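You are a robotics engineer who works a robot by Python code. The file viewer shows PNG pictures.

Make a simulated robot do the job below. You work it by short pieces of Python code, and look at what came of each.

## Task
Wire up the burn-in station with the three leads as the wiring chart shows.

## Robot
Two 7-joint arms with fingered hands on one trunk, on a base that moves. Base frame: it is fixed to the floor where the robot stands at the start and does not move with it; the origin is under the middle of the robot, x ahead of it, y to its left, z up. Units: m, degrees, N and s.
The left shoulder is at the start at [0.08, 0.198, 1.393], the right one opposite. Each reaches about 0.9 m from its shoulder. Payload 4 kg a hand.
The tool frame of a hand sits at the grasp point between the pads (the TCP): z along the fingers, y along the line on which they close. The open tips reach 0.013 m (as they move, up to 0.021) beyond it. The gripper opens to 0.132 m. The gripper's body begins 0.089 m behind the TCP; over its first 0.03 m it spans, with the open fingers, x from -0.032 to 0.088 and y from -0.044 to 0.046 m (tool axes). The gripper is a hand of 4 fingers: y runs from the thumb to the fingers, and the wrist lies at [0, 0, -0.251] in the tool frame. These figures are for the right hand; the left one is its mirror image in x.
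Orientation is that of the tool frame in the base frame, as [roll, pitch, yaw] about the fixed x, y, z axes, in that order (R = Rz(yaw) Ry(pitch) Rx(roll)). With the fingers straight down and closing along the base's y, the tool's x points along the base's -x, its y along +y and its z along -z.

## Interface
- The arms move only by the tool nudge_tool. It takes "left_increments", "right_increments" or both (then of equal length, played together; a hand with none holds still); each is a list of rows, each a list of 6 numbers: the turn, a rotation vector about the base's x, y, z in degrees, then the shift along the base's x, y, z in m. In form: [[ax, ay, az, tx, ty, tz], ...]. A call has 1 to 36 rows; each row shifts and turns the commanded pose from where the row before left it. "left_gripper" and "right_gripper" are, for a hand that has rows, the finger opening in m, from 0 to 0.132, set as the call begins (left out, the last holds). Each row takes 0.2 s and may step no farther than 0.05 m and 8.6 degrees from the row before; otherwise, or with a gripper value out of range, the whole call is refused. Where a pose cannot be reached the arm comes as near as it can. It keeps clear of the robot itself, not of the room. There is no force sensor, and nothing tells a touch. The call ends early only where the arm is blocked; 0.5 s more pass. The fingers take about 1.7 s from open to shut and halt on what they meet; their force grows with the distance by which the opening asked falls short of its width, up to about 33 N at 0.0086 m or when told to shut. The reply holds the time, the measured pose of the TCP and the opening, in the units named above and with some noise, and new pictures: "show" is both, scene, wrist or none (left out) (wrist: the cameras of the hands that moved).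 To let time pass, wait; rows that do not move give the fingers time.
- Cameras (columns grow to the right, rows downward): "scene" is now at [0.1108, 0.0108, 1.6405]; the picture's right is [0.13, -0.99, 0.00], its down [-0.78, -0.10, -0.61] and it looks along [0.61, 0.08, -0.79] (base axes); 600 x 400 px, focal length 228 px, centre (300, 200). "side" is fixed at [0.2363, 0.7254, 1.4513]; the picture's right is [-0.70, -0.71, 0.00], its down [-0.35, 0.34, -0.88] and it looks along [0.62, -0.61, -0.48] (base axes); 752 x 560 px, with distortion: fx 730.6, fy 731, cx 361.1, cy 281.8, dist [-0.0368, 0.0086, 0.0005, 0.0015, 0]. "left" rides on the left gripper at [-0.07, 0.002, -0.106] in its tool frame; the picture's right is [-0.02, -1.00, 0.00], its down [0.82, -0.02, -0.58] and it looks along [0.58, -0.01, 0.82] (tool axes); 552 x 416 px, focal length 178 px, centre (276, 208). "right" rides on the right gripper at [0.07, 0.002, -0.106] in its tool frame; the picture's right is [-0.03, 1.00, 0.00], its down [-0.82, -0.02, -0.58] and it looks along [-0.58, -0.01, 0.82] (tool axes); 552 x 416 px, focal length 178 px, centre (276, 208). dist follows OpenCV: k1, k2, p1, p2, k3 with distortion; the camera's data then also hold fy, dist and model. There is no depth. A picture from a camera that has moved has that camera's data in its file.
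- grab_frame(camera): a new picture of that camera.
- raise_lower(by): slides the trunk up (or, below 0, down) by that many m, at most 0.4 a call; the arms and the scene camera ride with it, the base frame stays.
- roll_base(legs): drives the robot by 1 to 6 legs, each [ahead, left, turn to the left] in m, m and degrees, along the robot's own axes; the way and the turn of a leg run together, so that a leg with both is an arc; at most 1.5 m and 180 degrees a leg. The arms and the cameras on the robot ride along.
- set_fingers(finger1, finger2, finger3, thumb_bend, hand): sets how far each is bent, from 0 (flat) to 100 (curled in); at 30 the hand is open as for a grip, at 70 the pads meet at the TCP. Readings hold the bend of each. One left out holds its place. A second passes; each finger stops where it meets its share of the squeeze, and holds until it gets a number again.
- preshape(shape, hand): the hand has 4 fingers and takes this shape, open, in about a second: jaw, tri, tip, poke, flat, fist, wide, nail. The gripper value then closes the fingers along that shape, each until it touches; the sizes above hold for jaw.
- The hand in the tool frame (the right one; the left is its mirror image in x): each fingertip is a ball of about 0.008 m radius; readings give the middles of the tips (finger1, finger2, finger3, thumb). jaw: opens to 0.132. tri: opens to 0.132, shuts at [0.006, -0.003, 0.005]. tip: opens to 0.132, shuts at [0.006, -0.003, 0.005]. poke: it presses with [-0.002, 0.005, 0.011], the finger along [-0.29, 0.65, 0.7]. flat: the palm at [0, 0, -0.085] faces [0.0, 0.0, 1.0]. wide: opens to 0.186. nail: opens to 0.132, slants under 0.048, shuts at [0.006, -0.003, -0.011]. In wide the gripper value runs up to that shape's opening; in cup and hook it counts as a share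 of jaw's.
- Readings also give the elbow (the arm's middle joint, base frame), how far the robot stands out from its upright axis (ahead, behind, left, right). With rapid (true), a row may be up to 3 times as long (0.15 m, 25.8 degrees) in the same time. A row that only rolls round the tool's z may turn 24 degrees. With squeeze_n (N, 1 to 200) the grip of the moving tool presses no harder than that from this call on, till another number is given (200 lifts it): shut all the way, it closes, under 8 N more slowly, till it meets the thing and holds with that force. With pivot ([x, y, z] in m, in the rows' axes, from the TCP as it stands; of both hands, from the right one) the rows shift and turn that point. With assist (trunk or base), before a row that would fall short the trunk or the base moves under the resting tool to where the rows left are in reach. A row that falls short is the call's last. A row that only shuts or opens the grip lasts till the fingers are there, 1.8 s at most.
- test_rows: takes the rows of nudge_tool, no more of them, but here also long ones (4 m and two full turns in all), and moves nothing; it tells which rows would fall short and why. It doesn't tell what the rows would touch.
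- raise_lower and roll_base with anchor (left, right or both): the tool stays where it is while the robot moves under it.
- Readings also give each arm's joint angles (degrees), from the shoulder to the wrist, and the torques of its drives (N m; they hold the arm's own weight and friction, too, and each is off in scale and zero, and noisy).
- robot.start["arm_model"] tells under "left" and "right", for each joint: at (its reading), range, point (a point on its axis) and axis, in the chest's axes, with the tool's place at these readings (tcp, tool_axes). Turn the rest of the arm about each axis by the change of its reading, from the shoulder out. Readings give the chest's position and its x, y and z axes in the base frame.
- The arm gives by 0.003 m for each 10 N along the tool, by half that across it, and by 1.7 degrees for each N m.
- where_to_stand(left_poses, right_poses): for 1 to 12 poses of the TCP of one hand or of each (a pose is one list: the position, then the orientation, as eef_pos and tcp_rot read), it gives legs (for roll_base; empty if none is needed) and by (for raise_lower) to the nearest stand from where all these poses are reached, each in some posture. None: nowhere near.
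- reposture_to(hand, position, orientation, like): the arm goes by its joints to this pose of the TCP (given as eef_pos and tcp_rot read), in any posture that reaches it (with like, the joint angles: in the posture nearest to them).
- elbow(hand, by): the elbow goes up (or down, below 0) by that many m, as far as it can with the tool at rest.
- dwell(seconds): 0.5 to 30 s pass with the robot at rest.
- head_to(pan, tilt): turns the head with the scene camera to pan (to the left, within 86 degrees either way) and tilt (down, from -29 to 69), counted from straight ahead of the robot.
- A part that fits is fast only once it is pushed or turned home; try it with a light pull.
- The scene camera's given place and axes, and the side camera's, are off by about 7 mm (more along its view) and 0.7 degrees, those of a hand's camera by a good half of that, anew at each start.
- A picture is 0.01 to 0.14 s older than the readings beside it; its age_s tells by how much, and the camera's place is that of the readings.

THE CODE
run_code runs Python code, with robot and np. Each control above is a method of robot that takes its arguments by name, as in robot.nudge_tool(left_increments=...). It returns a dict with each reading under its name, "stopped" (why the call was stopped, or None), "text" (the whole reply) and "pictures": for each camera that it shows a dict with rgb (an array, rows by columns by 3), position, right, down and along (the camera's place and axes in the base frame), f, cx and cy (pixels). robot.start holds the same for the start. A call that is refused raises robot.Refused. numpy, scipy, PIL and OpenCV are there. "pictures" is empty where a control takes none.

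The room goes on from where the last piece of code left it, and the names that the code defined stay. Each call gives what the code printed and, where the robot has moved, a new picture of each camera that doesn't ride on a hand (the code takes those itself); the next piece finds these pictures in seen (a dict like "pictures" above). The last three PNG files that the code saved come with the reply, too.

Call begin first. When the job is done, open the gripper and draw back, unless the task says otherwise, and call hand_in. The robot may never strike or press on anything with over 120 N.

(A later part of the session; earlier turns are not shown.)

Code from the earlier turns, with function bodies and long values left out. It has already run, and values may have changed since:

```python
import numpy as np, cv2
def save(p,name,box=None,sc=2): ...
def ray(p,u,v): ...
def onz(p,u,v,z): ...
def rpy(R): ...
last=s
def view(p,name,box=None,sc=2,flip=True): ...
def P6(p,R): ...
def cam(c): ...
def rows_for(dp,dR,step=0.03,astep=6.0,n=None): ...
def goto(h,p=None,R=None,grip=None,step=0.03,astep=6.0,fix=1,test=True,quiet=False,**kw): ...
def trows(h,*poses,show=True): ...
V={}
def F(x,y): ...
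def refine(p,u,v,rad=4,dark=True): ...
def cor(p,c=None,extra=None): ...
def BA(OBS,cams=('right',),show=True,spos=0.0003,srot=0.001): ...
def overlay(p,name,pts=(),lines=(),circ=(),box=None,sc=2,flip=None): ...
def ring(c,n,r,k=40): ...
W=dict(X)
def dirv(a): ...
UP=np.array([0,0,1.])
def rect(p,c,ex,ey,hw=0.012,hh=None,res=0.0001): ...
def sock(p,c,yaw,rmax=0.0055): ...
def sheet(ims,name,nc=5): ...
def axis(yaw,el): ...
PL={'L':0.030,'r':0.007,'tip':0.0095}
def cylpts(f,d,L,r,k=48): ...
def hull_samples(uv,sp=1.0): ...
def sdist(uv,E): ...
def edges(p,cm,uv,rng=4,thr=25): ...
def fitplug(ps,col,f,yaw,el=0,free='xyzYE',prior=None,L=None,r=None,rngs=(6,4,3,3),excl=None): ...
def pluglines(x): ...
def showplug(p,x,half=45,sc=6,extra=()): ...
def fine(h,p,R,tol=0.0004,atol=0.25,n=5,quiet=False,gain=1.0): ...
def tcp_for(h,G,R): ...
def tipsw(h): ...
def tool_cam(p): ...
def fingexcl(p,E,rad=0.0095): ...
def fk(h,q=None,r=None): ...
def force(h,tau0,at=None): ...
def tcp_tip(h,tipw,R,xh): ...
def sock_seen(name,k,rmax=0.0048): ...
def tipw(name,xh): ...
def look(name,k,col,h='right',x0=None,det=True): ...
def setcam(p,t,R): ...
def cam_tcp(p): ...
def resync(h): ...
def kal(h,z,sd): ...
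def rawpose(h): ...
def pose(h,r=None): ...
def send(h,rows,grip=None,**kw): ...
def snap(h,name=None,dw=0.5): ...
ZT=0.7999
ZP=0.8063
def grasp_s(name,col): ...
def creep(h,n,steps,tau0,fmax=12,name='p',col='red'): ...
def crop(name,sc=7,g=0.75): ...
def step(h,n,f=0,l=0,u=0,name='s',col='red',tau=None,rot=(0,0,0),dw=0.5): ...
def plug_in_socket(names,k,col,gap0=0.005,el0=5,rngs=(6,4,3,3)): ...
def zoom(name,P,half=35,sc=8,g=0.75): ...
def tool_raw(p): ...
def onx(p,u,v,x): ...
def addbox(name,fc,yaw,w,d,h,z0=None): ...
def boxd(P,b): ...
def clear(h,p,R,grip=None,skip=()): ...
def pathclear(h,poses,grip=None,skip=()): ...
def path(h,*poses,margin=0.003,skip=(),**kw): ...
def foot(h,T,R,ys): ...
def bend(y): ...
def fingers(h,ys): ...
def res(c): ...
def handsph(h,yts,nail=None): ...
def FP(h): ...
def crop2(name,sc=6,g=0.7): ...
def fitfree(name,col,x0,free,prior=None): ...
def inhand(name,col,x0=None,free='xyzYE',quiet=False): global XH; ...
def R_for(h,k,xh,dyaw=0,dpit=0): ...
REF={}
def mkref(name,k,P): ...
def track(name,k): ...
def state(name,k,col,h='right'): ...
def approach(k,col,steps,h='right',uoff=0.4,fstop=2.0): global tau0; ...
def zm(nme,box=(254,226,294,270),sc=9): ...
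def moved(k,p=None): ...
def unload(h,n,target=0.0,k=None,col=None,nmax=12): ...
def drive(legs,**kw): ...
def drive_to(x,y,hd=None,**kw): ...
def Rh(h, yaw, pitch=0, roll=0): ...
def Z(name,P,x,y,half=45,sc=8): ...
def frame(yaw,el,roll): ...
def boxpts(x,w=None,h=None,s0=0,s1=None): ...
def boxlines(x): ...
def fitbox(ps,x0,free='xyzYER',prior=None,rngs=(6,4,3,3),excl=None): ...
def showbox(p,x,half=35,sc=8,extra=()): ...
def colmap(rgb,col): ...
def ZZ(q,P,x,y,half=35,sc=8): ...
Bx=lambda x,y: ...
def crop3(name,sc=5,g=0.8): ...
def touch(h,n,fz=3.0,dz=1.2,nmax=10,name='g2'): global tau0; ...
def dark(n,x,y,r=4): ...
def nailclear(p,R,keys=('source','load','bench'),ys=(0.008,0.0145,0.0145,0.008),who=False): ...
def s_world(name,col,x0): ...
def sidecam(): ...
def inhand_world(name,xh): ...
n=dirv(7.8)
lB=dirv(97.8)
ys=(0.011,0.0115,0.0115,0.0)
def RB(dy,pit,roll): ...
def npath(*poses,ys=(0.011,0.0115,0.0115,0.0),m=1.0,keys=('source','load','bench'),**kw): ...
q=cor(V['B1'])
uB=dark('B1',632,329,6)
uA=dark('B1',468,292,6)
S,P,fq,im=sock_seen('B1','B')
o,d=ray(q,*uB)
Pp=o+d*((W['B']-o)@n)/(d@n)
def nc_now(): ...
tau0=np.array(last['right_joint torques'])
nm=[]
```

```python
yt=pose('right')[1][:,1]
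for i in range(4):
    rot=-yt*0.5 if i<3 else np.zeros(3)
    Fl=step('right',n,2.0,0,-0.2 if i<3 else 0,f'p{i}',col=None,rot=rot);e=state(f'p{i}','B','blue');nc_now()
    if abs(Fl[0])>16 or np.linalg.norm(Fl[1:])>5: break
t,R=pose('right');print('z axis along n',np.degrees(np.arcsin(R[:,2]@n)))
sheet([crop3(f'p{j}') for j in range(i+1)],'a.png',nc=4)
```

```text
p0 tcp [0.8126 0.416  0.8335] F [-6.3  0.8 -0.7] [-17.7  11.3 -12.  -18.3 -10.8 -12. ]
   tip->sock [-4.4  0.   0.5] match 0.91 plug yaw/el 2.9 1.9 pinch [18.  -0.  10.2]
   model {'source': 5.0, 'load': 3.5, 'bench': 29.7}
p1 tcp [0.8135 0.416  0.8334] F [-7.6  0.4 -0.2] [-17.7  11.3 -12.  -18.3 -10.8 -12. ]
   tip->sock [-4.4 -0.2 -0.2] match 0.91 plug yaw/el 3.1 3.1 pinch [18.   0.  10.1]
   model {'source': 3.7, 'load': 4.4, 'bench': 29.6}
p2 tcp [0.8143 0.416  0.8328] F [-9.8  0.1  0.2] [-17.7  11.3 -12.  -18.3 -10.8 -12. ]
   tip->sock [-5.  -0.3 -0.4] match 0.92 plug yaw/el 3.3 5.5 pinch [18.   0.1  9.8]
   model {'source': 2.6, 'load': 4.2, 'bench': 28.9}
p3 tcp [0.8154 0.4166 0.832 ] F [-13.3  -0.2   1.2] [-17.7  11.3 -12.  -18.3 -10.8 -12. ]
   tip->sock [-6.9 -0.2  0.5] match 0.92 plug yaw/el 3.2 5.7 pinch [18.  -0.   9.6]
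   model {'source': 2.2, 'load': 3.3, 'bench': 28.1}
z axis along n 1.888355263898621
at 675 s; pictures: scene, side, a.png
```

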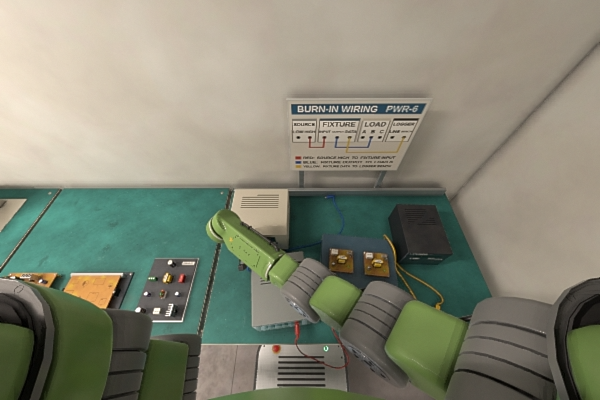

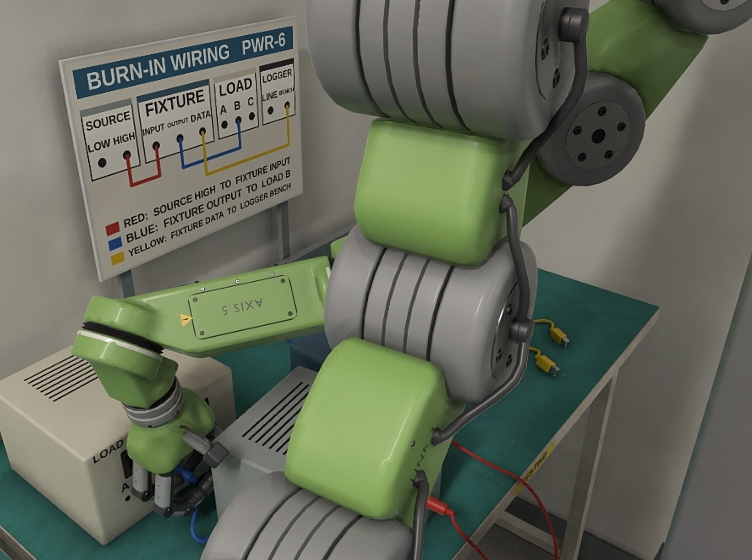

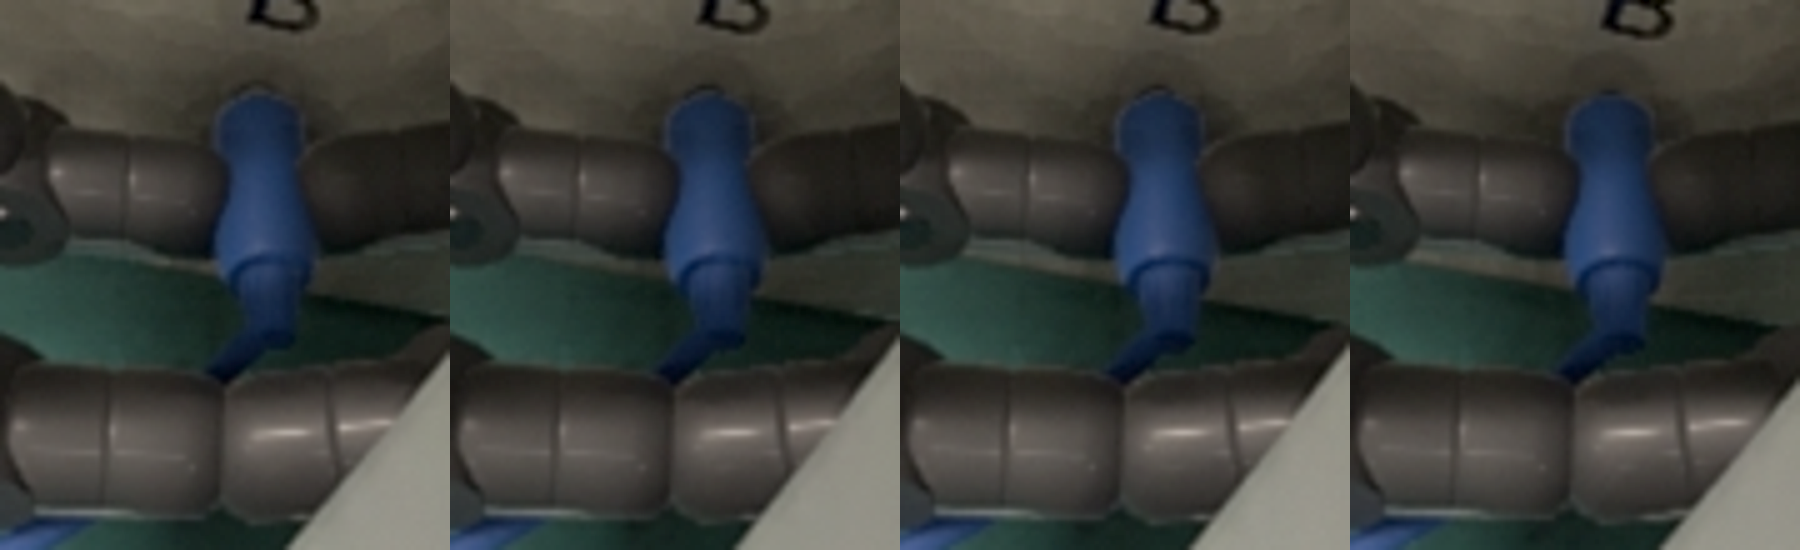

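```python
for i,(f_,l_,u_) in enumerate([(1.5,0.5,1.2),(2,0.2,0.6),(2,0,0.4),(2,0,0.3),(2,0,0.2)]):
    Fl=step('right',n,f_,l_,u_,f'q{i}',col=None);e=state(f'q{i}','B','blue');nc_now()
    if abs(Fl[0])>20 or np.linalg.norm(Fl[1:])>6: break
sheet([crop3(f'q{j}') for j in range(i+1)],'a.png',nc=3)
```

```text
q0 tcp [0.8173 0.4171 0.8337] F [-9.6 -0.8 -0.3] [-17.7  11.3 -12.  -18.3 -10.8 -12. ]
   tip->sock [-9.8 -0.3  0.5] match 0.9 plug yaw/el 1.5 1.6 pinch [18.  -0.1  9.6]
   model {'source': 3.7, 'load': 1.4, 'bench': 29.7}
q1 tcp [0.8189 0.4176 0.8342] F [-12.   -1.7  -0.5] [-17.7  11.3 -12.  -18.3 -10.8 -12. ]
   tip->sock [-10.6   0.1   1.1] match 0.91 plug yaw/el 0.3 -0.5 pinch [18.  -0.   9.5]
   model {'source': 4.3, 'load': -0.5, 'bench': 30.1}
q2 tcp [0.8198 0.4177 0.8347] F [-14.5  -0.9  -2.5] [-17.7  11.3 -12.  -18.3 -10.8 -12. ]
   tip->sock [-11.1  -0.    1.4] match 0.91 plug yaw/el 0.6 -0.3 pinch [18.   0.2  8.8]
   model {'source': 4.6, 'load': -1.6, 'bench': 30.8}
q3 tcp [0.8205 0.4177 0.8349] F [-18.4  -0.1  -1.2] [-17.7  11.3 -12.  -18.3 -10.8 -12. ]
   tip->sock [-11.3   0.1   0.7] match 0.91 plug yaw/el 1.0 1.7 pinch [18.   0.3  8.4]
   model {'source': 4.8, 'load': -2.3, 'bench': 30.9}
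q4 tcp [0.8207 0.4182 0.835 ] F [-22.8  -2.7   0.7] [-17.7  11.3 -12.  -18.3 -10.8 -12. ]
   tip->sock [-11.1  -0.2   0.4] match 0.91 plug yaw/el 0.6 2.9 pinch [18.   0.2  8. ]
   model {'source': 5.0, 'load': -2.4, 'bench': 31.1}
at 680 s; pictures: scene, side, a.png
```

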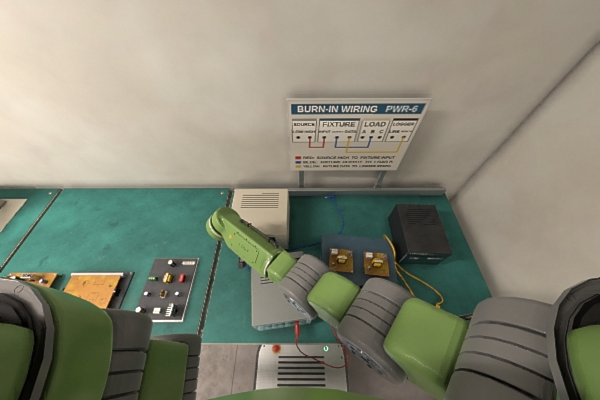

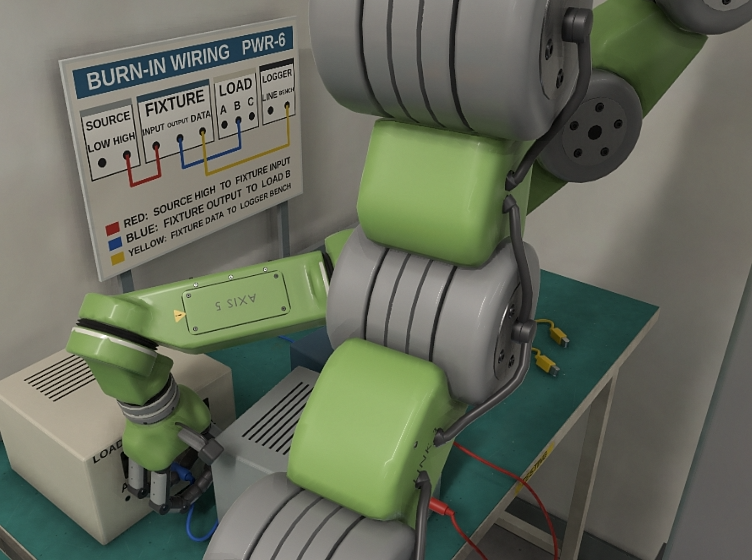

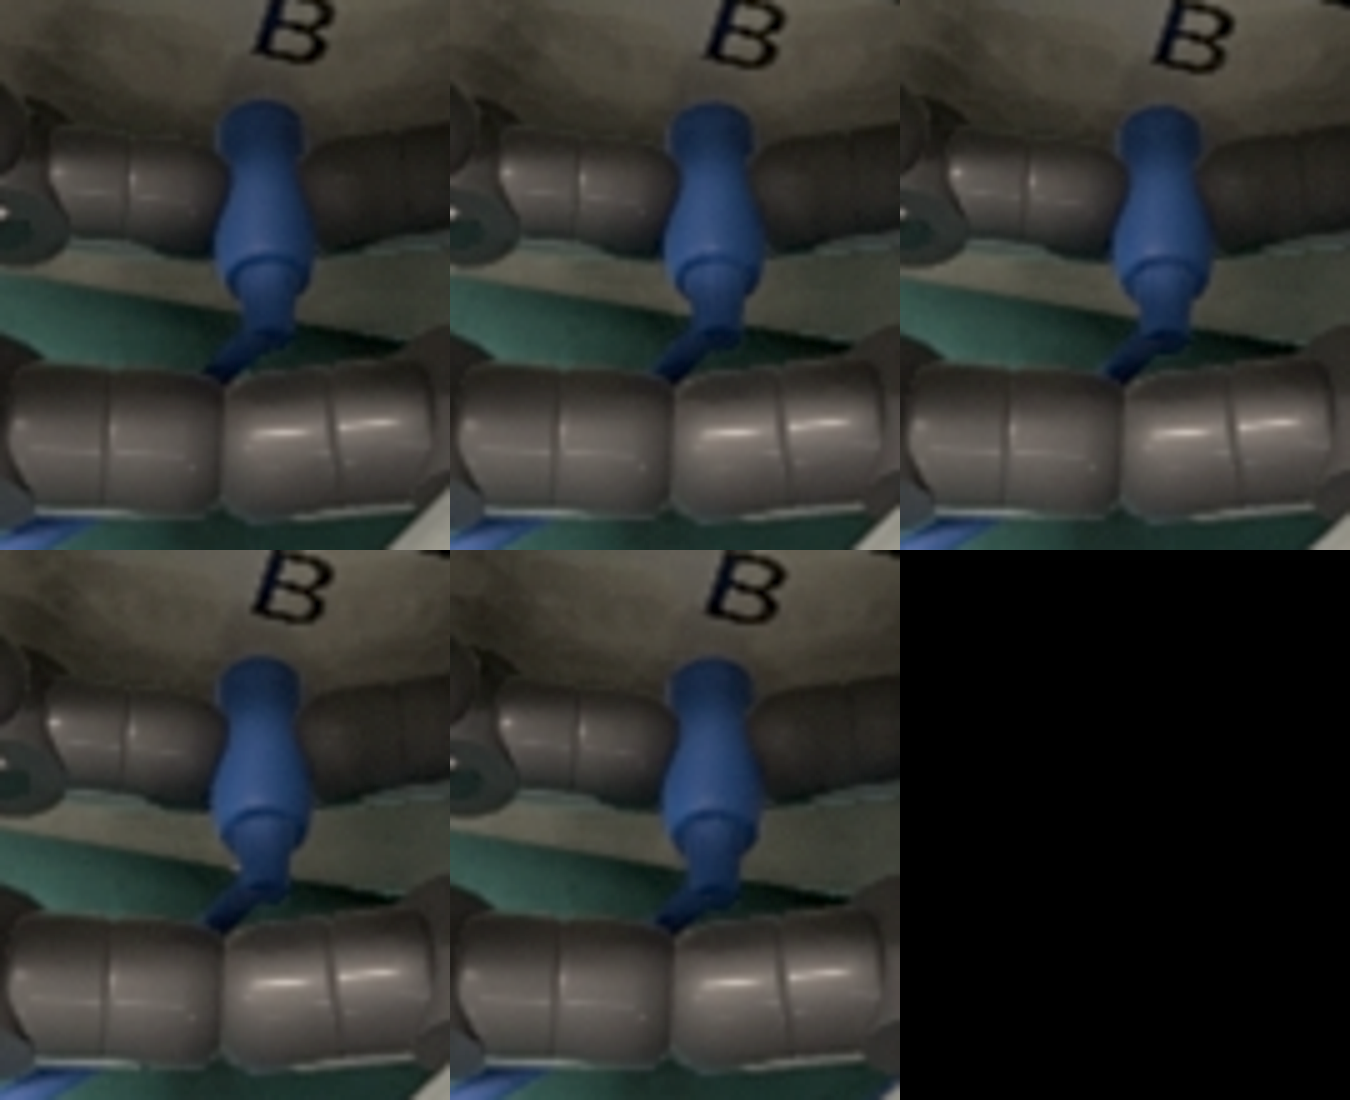

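```python
for i in range(14):
    Fw=force('right',tau0,tipsw('right')[1:3].mean(0))@n
    if Fw>3.7: break
    d=float(np.clip((4.5-Fw)*0.25,0.8,3))
    step('right',n,-d,-0.05*d,-0.12*d,'ul',col=None);state('ul','B','blue')
nc_now();save(crop3('ul'),'a.png',sc=2)
```

```text
ul tcp [0.8179 0.4181 0.8346] F [-15.7  -3.4   0.8] [-17.7  11.3 -12.  -18.3 -10.8 -12. ]
   tip->sock [-10.3  -0.1   0.6] match 0.9 plug yaw/el 0.1 1.9 pinch [18.   0.   8.6]
ul tcp [0.8162 0.4174 0.8344] F [-9.1  0.1 -0.7] [-17.7  11.3 -12.  -18.3 -10.8 -12. ]
   tip->sock [-10.   -0.2   1. ] match 0.88 plug yaw/el 0.1 0.6 pinch [18.   0.3  9. ]
ul tcp [0.8175 0.4172 0.8345] F [-5.  -0.4  0.2] [-17.7  11.3 -12.  -18.3 -10.8 -12. ]
   tip->sock [-9.8 -0.3  0.7] match 0.9 plug yaw/el 0.3 0.4 pinch [18.   0.3  9.3]
ul tcp [0.8165 0.4174 0.8339] F [-1.4 -0.4 -0.6] [-17.7  11.3 -12.  -18.3 -10.8 -12. ]
   tip->sock [-10.   -0.1   1. ] match 0.89 plug yaw/el -0.2 0.3 pinch [18.   0.2  9.6]
ul tcp [0.8161 0.4172 0.8343] F [ 1.9  1.4 -1.5] [-17.9  11.1 -11.6 -17.5  -9.7 -12.6]
   tip->sock [-9.3 -0.2  0.5] match 0.88 plug yaw/el 0.5 0.0 pinch [18.   0.4  9.9]
ul tcp [0.8161 0.4172 0.8345] F [ 2.3  0.5 -1.1] [-17.9  11.1 -11.6 -17.9 -10.9 -11.6]
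   tip->sock [-9.1 -0.5  0.6] match 0.89 plug yaw/el 0.7 -0.4 pinch [18.   0.4  9.8]
ul tcp [0.8158 0.4172 0.8346] F [ 4.9  2.2 -2.5] [-18.8  10.9 -11.3 -17.6  -9.7 -12.4]
   tip->sock [-9.  -0.3  0.5] match 0.89 plug yaw/el 0.7 -1.5 pinch [18.   0.5 10.2]
   model {'source': 4.6, 'load': 2.7, 'bench': 30.8}
at 687 s; pictures: scene, side, a.png
```

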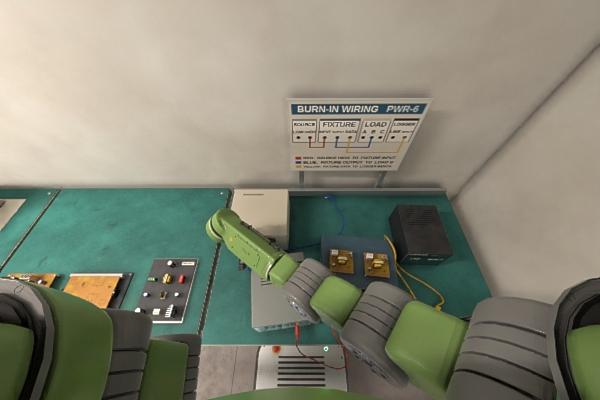

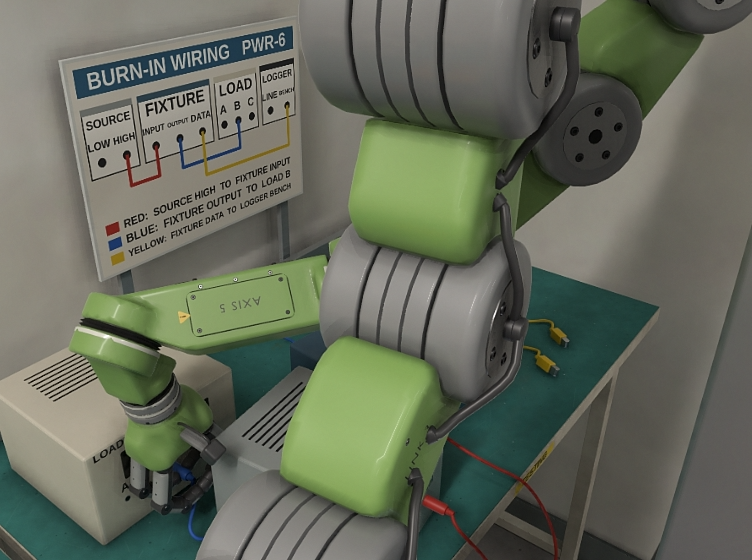

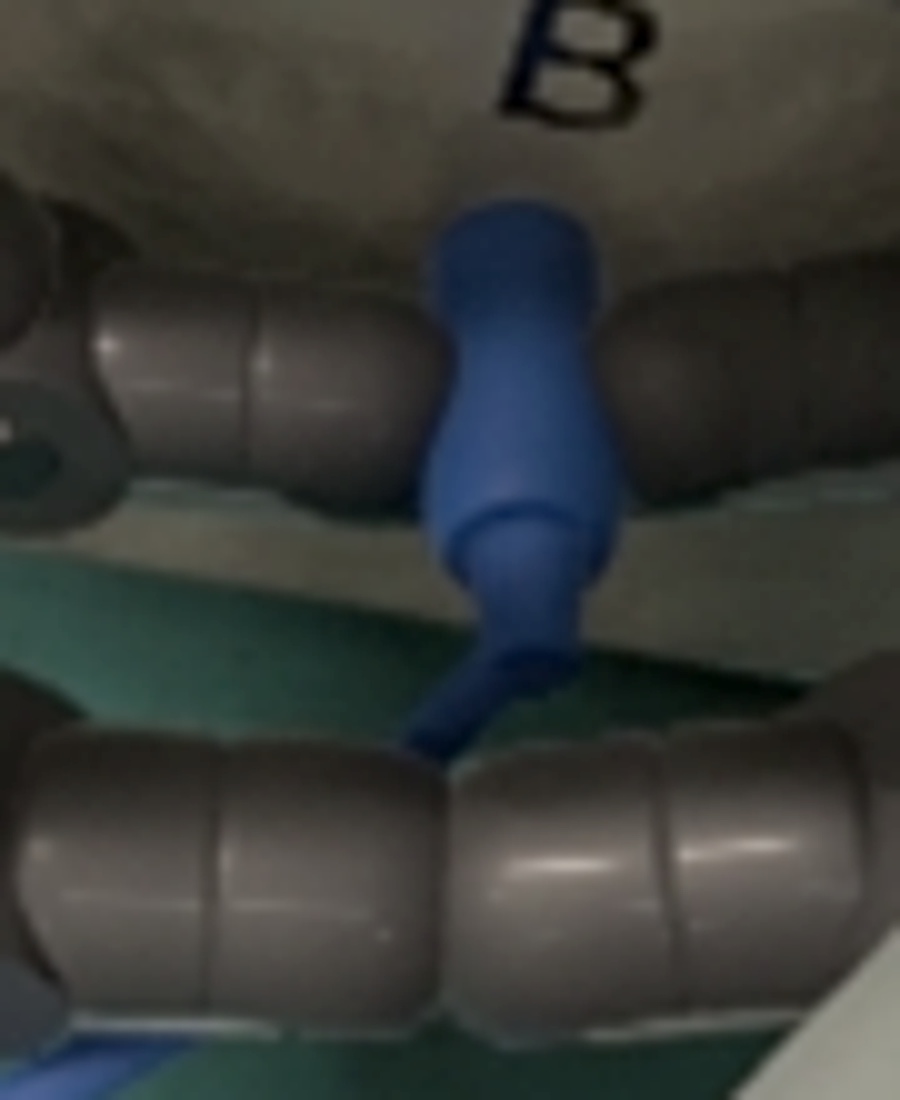

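```python
step('right',n,4.0,0,0,'s',col=None);state('s','B','blue')
send('right',[[0]*6]*7,grip=0.026);snap('right','o');print(last['right_fingertips'],force('right',tau0).round(1))
ys2=(0.021,)*4;t,R=pose('right');print(nailclear(t,R,ys=ys2))
best=max([(min(nailclear(t-n*d-R[:,2]*0.02,R,('source','load'),ys2).values()),d) for d in np.arange(0,0.008,0.0005)]);print(best)
save(crop3('o'),'a.png',sc=2)
```

```text
s tcp [0.8187 0.4176 0.8346] F [-4.4  0.1  0.2] [-18.8  10.9 -11.3 -17.6  -9.7 -12.4]
   tip->sock [-9.9 -0.3  0.5] match 0.91 plug yaw/el 1.1 0.1 pinch [18.   0.4  9.5]
[[0.018, 0.0212, -0.0108], [-0.0184, 0.0211, -0.0108], [-0.0185, -0.0205, -0.0113], [0.0177, -0.0211, -0.0116]] [-0.9 -0.2  0.2]
{'source': 4.1, 'load': -0.7, 'bench': 28.1}
(8.8, np.float64(0.0075))
at 691 s; pictures: scene, side, a.png
```

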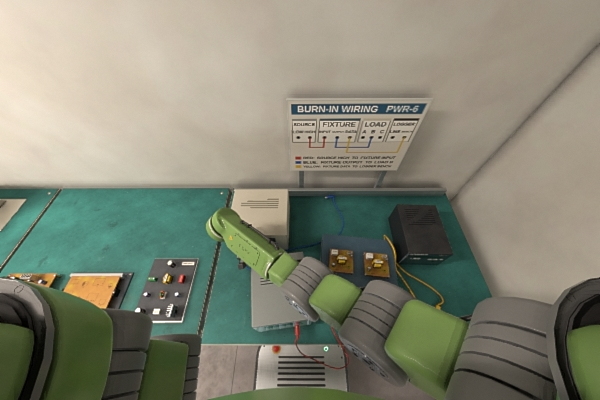

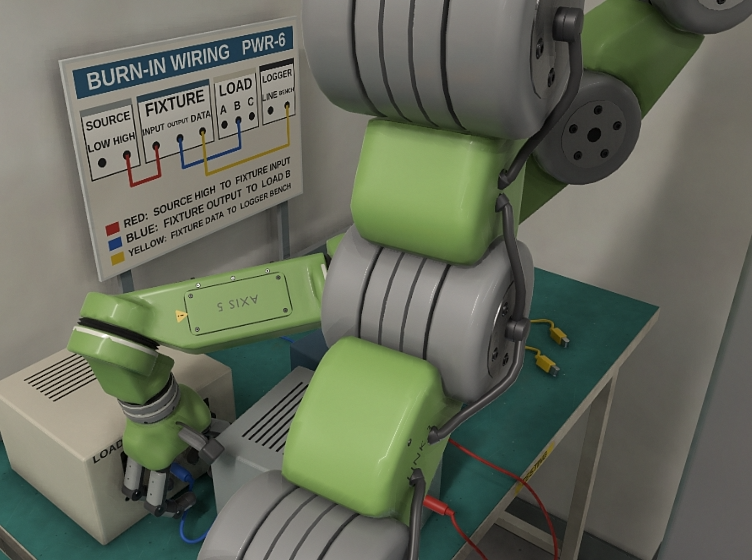

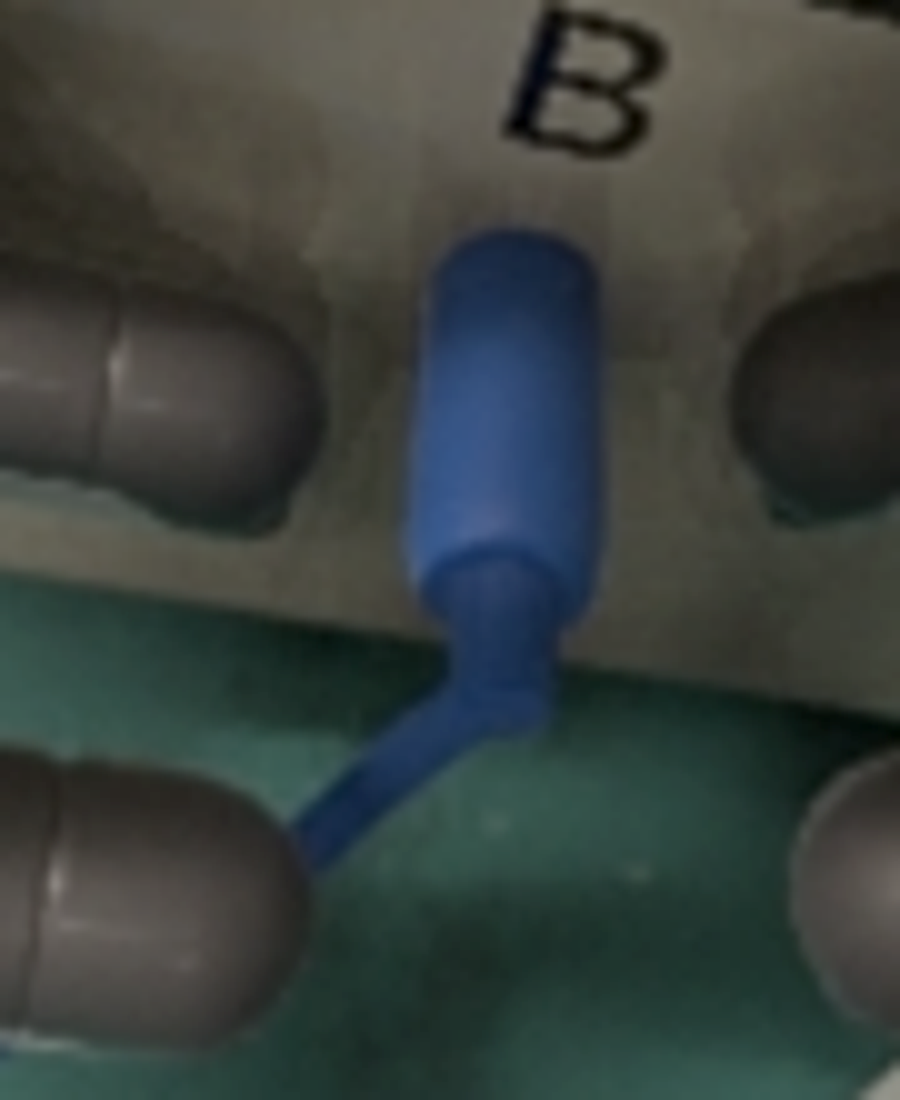

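```python
t,R=pose('right');zt=R[:,2]-n*(R[:,2]@n)
npath((t-n*0.003-zt*0.004,R),ys=ys2,m=-1,step=0.002)
npath((t-n*0.006-zt*0.02,R),(t-n*0.009-zt*0.06,R),ys=ys2,m=1,step=0.005)
snap('right','Bs1');view(V['Bs1'],'a.png')
npath((t-n*0.012-zt*0.115,R),ys=ys2,m=1,step=0.01)
snap('right','Bs2')
PL.update(L=0.0263,r=0.0064)
x_,ims=plug_in_socket(['Bs1','o'],'B','blue',gap0=0.0005,el0=0);sheet(ims,'b.png',nc=2)
```

```text
clear (-0.5, 'load', np.float64(0.07))
right at [0.8165 0.418  0.8379] q [-51.5, 33.6, 5.0, 45.8, 130.4, 116.3, 100.9] clear (-0.0009, 'load', np.float64(0.07))
clear (2.9, 'load', np.float64(0.07))
right at [0.8089 0.4319 0.8923] q [-52.9, 30.9, 12.9, 49.4, 122.1, 130.2, 92.4] clear (0.0018, 'load', np.float64(0.07))
clear (9.8, 'load', np.float64(0.07))
right at [0.8027 0.4449 0.9451] q [-54.3, 29.3, 21.6, 49.1, 112.7, 143.2, 83.1] clear (0.009, 'load', np.float64(0.07))
gap mm -0.7 yaw-socket -2.7 el -0.9 front [0.849  0.4253 0.8432] res 0.29
at 698 s; pictures: scene, side, a.png, b.png
```

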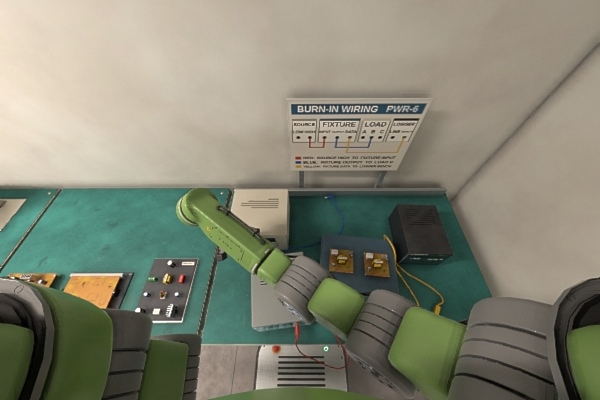

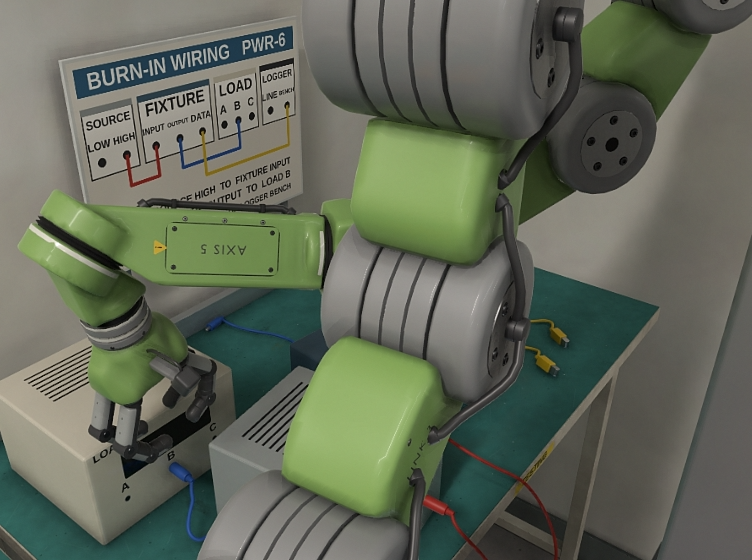

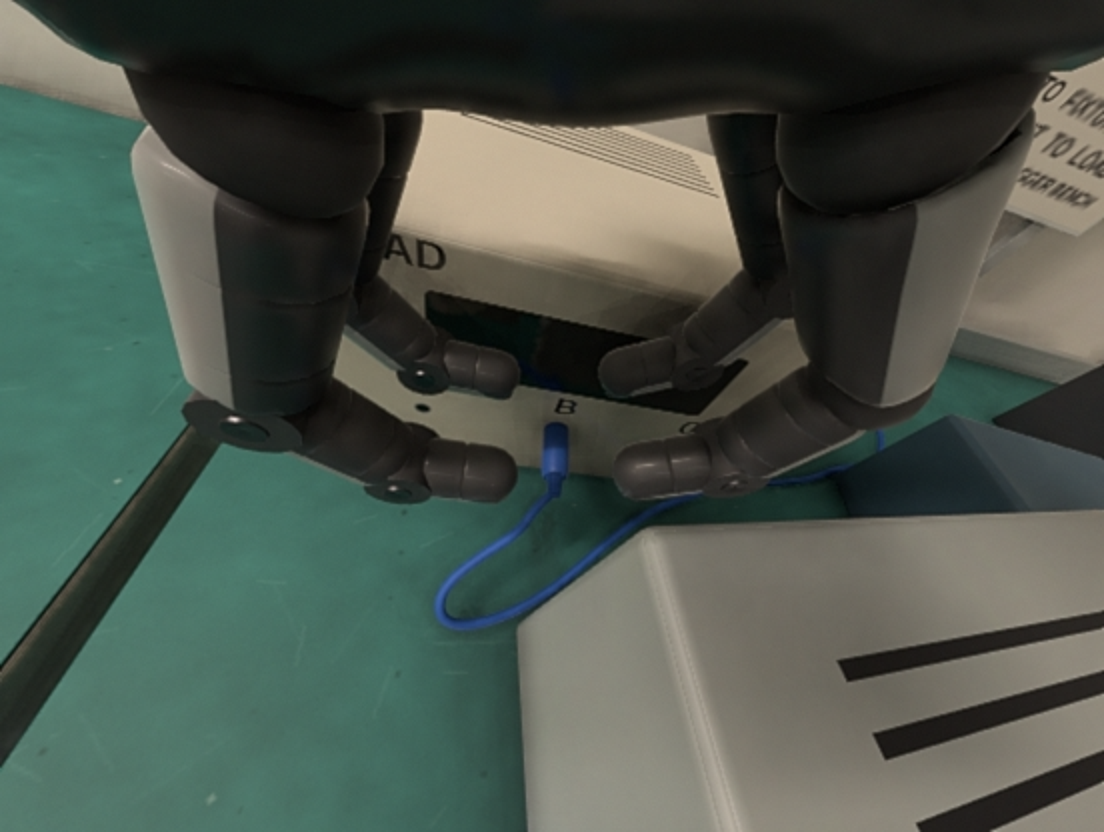

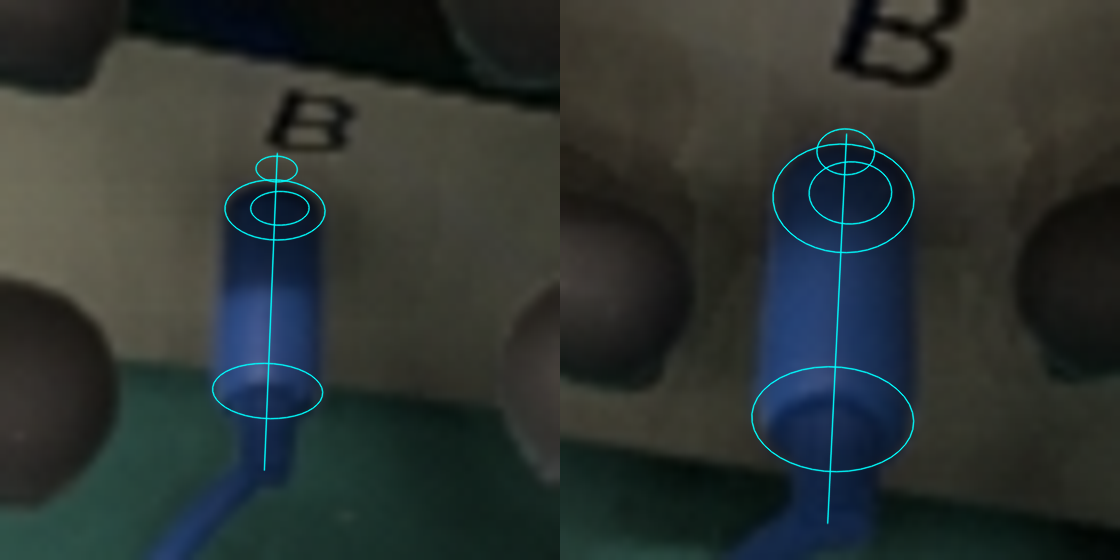

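```python
path('right',((0.83,0.36,0.98),Rh('right',10,0,0)),((0.98,0.21,0.97),Rh('right',5,0,0)),step=0.025)
view(snap('right','f1'),'a.png')
path('right',((1.05,0.17,0.90),Rh('right',0,10,0)),step=0.02)
view(snap('right','f2'),'b.png')
```

```text
right at [0.9817 0.2113 0.9712] q [-14.4, 13.8, 34.6, 62.4, 123.7, 143.5, 49.6] clear (0.0246, 'load', np.float64(0.07))
right at [1.0485 0.1706 0.901 ] q [-9.1, 20.7, 17.3, 62.8, 141.4, 111.1, 70.1] clear (0.0763, 'chart', np.float64(1.0))
at 705 s; pictures: scene, side, a.png, b.png
```

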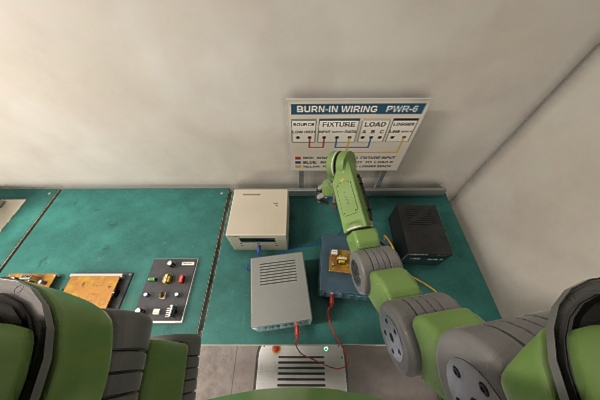

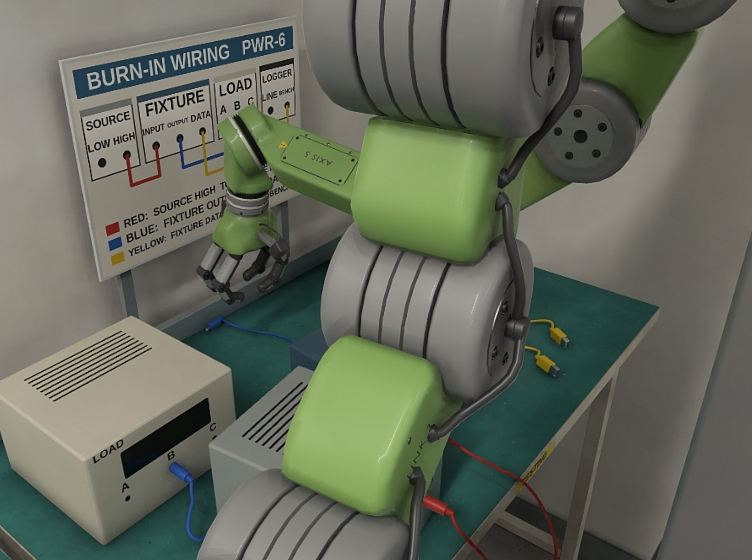

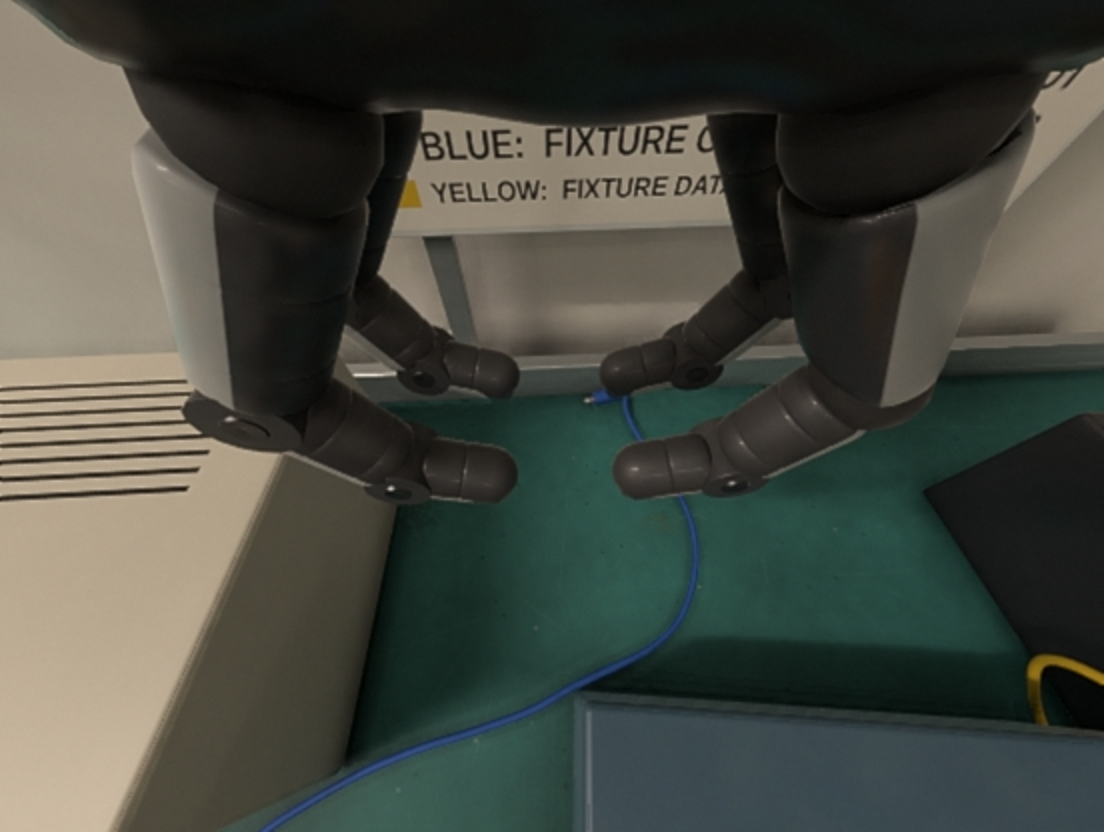

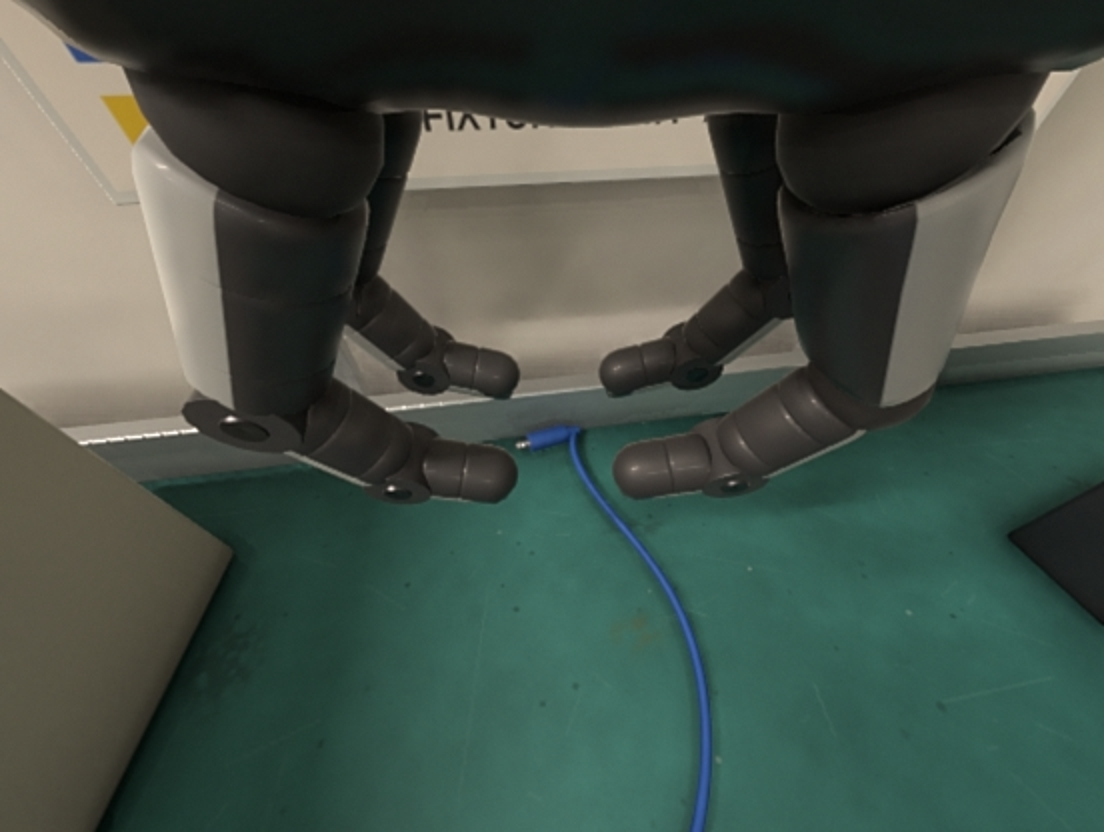

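```python
q=cor(V['f2'])
CP=np.array([onz(q,*F(*a),ZT+0.002) for a in [(573,437),(578,465),(592,490),(612,515),(640,550),(668,590),(690,640),(703,700),(706,760),(697,825)]]);print(CP)
print('plug',onz(q,*F(530,441),ZP),onz(q,*F(566,433),ZP),'rail',onz(q,*F(600,427),ZT),onz(q,*F(300,463),ZT))
G=CP[2]*0.3+CP[3]*0.7;G[2]=0.7963+0.011;d=CP[2]-CP[4];yw=np.degrees(np.arctan2(d[1],d[0]));print(G,yw)
R=Rh('right',yw,0);T=G-R@FP('right');print(clear('right',T,R));trows('right',(T+UP*0.03,R),(T,R))
```

```text
[[1.1363 0.1585 0.8019]
 [1.1116 0.1568 0.8019]
 [1.0922 0.1495 0.8019]
 [1.0748 0.1396 0.8019]
 [1.0536 0.1275 0.8019]
 [1.0328 0.1177 0.8019]
 [1.0111 0.1132 0.8019]
 [0.9897 0.1142 0.8019]
 [0.9721 0.1188 0.8019]
 [0.9562 0.1271 0.8019]]
plug [1.1296 0.1884 0.8063] [1.1363 0.1635 0.8063] rail [1.1473 0.138  0.7999] [1.1203 0.3432 0.7999]
[1.08   0.1426 0.8073] 29.66552770943107
{'fixture': 0.06781852726736748, 'boards': 0.11323551309313452, 'source': 0.21481520948263164, 'load': 0.1444574564578341, 'logger': 0.13498460728504622, 'chart': 0.039571344664211194, 'rail': 0.037080923323222666, 'bench': -0.0006000000000000207}
every row is in reach
at 705 s; pictures: scene, side
```

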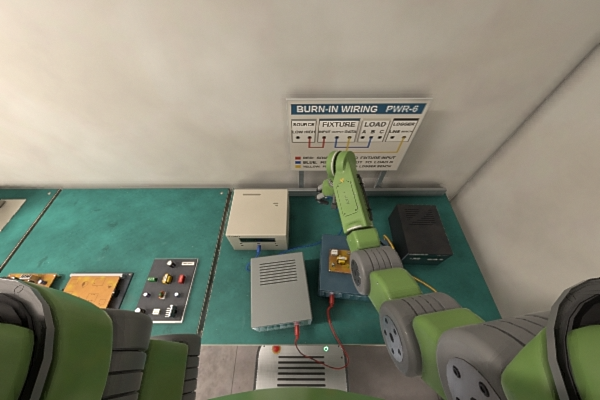

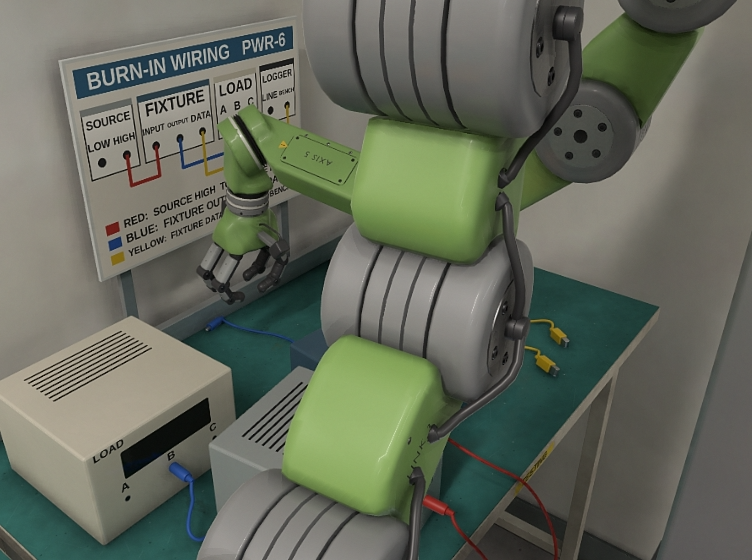

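```python
G=CP[2]*0.7+CP[3]*0.3;G[2]=0.7963+0.011;R=Rh('right',28,0);T=G-R@FP('right')
path('right',(T+UP*0.05,R),(T+UP*0.006,R),step=0.012,grip=0.02,skip=('bench',))
touch('right',dirv(28),fz=2.0,dz=1.2,nmax=9)
view(V['g2'],'a.png')
```

```text
right hand would fall short: row 2 (row 2: the arm is stretched; short by 0.008 m and 0.0 degrees; the last pose is in reach with the trunk moved by -0.15 m; with assist the robot looks for a place from which the rows are in reach)
Traceback (most recent call last):
  File "code148", line 2, in <module>
    path('right',(T+UP*0.05,R),(T+UP*0.006,R),step=0.012,grip=0.02,skip=('bench',))
    ~~~~^^^^^^^^^^^^^^^^^^^^^^^^^^^^^^^^^^^^^^^^^^^^^^^^^^^^^^^^^^^^^^^^^^^^^^^^^^^
  File "code44", line 49, in path
    trows(h,*poses); raise RuntimeError('not in reach')
                     ^^^^^^^^^^^^^^^^^^^^^^^^^^^^^^^^^^
RuntimeError: not in reach
at 705 s; pictures: scene, side
```

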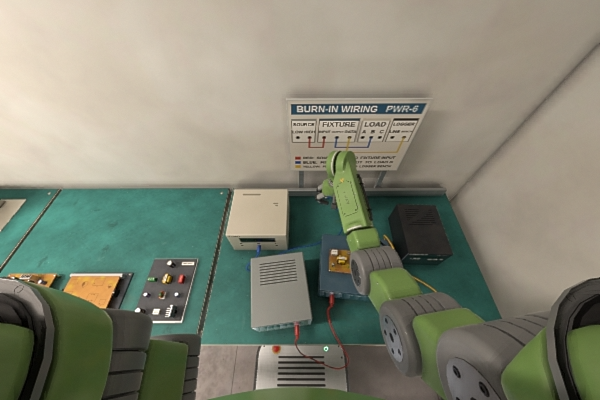

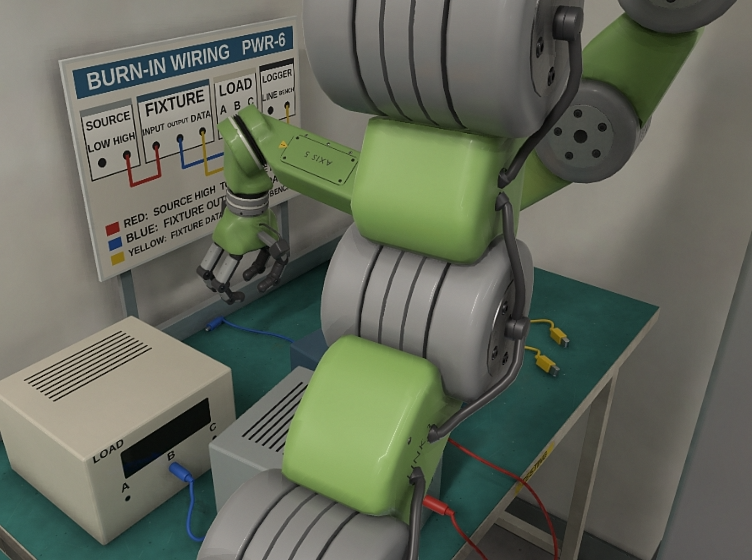

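```python
path('right',((1.0,0.17,0.93),Rh('right',20,0)),step=0.02)
drive_to(0.465,0.19)
path('right',(T+UP*0.05,R),(T+UP*0.006,R),step=0.012,grip=0.02,skip=('bench',))
touch('right',dirv(28),fz=2.0,dz=1.2,nmax=9)
view(V['g2'],'a.png')
```

```text
right at [1.0009 0.1698 0.9287] q [-9.1, 16.3, 27.0, 61.4, 131.9, 131.9, 38.8] clear (0.0727, 'fixture', np.float64(1.0))
base [0.4623, 0.1935, 7.3] chest [0.4619, 0.1932, 1.3959] R [1.0404 0.1468 0.928 ] L [0.3591 0.911  1.0489]
right at [1.0701 0.1384 0.8027] q [-7.2, 32.9, 4.7, 42.4, 151.5, 95.4, 47.5] clear (0.0324, 'chart', np.float64(2.0))
g2 tcp [1.069  0.1385 0.8007] F [ 0.2  0.  -0.4] [-18.1  18.3 -10.9 -16.9 -18.3 -10.1]
g2 tcp [1.0688 0.1389 0.7996] F [ 0.6  0.2 -0.5] [-18.1  18.3 -10.9 -16.9 -18.3 -10.1]
g2 tcp [1.0686 0.1391 0.7989] F [-0.1 -0.2  0. ] [-18.1  18.3 -10.9 -16.9 -18.3 -10.1]
g2 tcp [1.0686 0.1385 0.7974] F [ 0.6 -0.4  1.1] [-18.1  18.3 -10.9 -17.4 -17.8 -10.7]
g2 tcp [1.0687 0.1381 0.7964] F [-0.4  0.3  2.9] [-18.1  18.3 -10.9 -17.4 -17.8 -10.7]
at 718 s; pictures: scene, side, a.png
```

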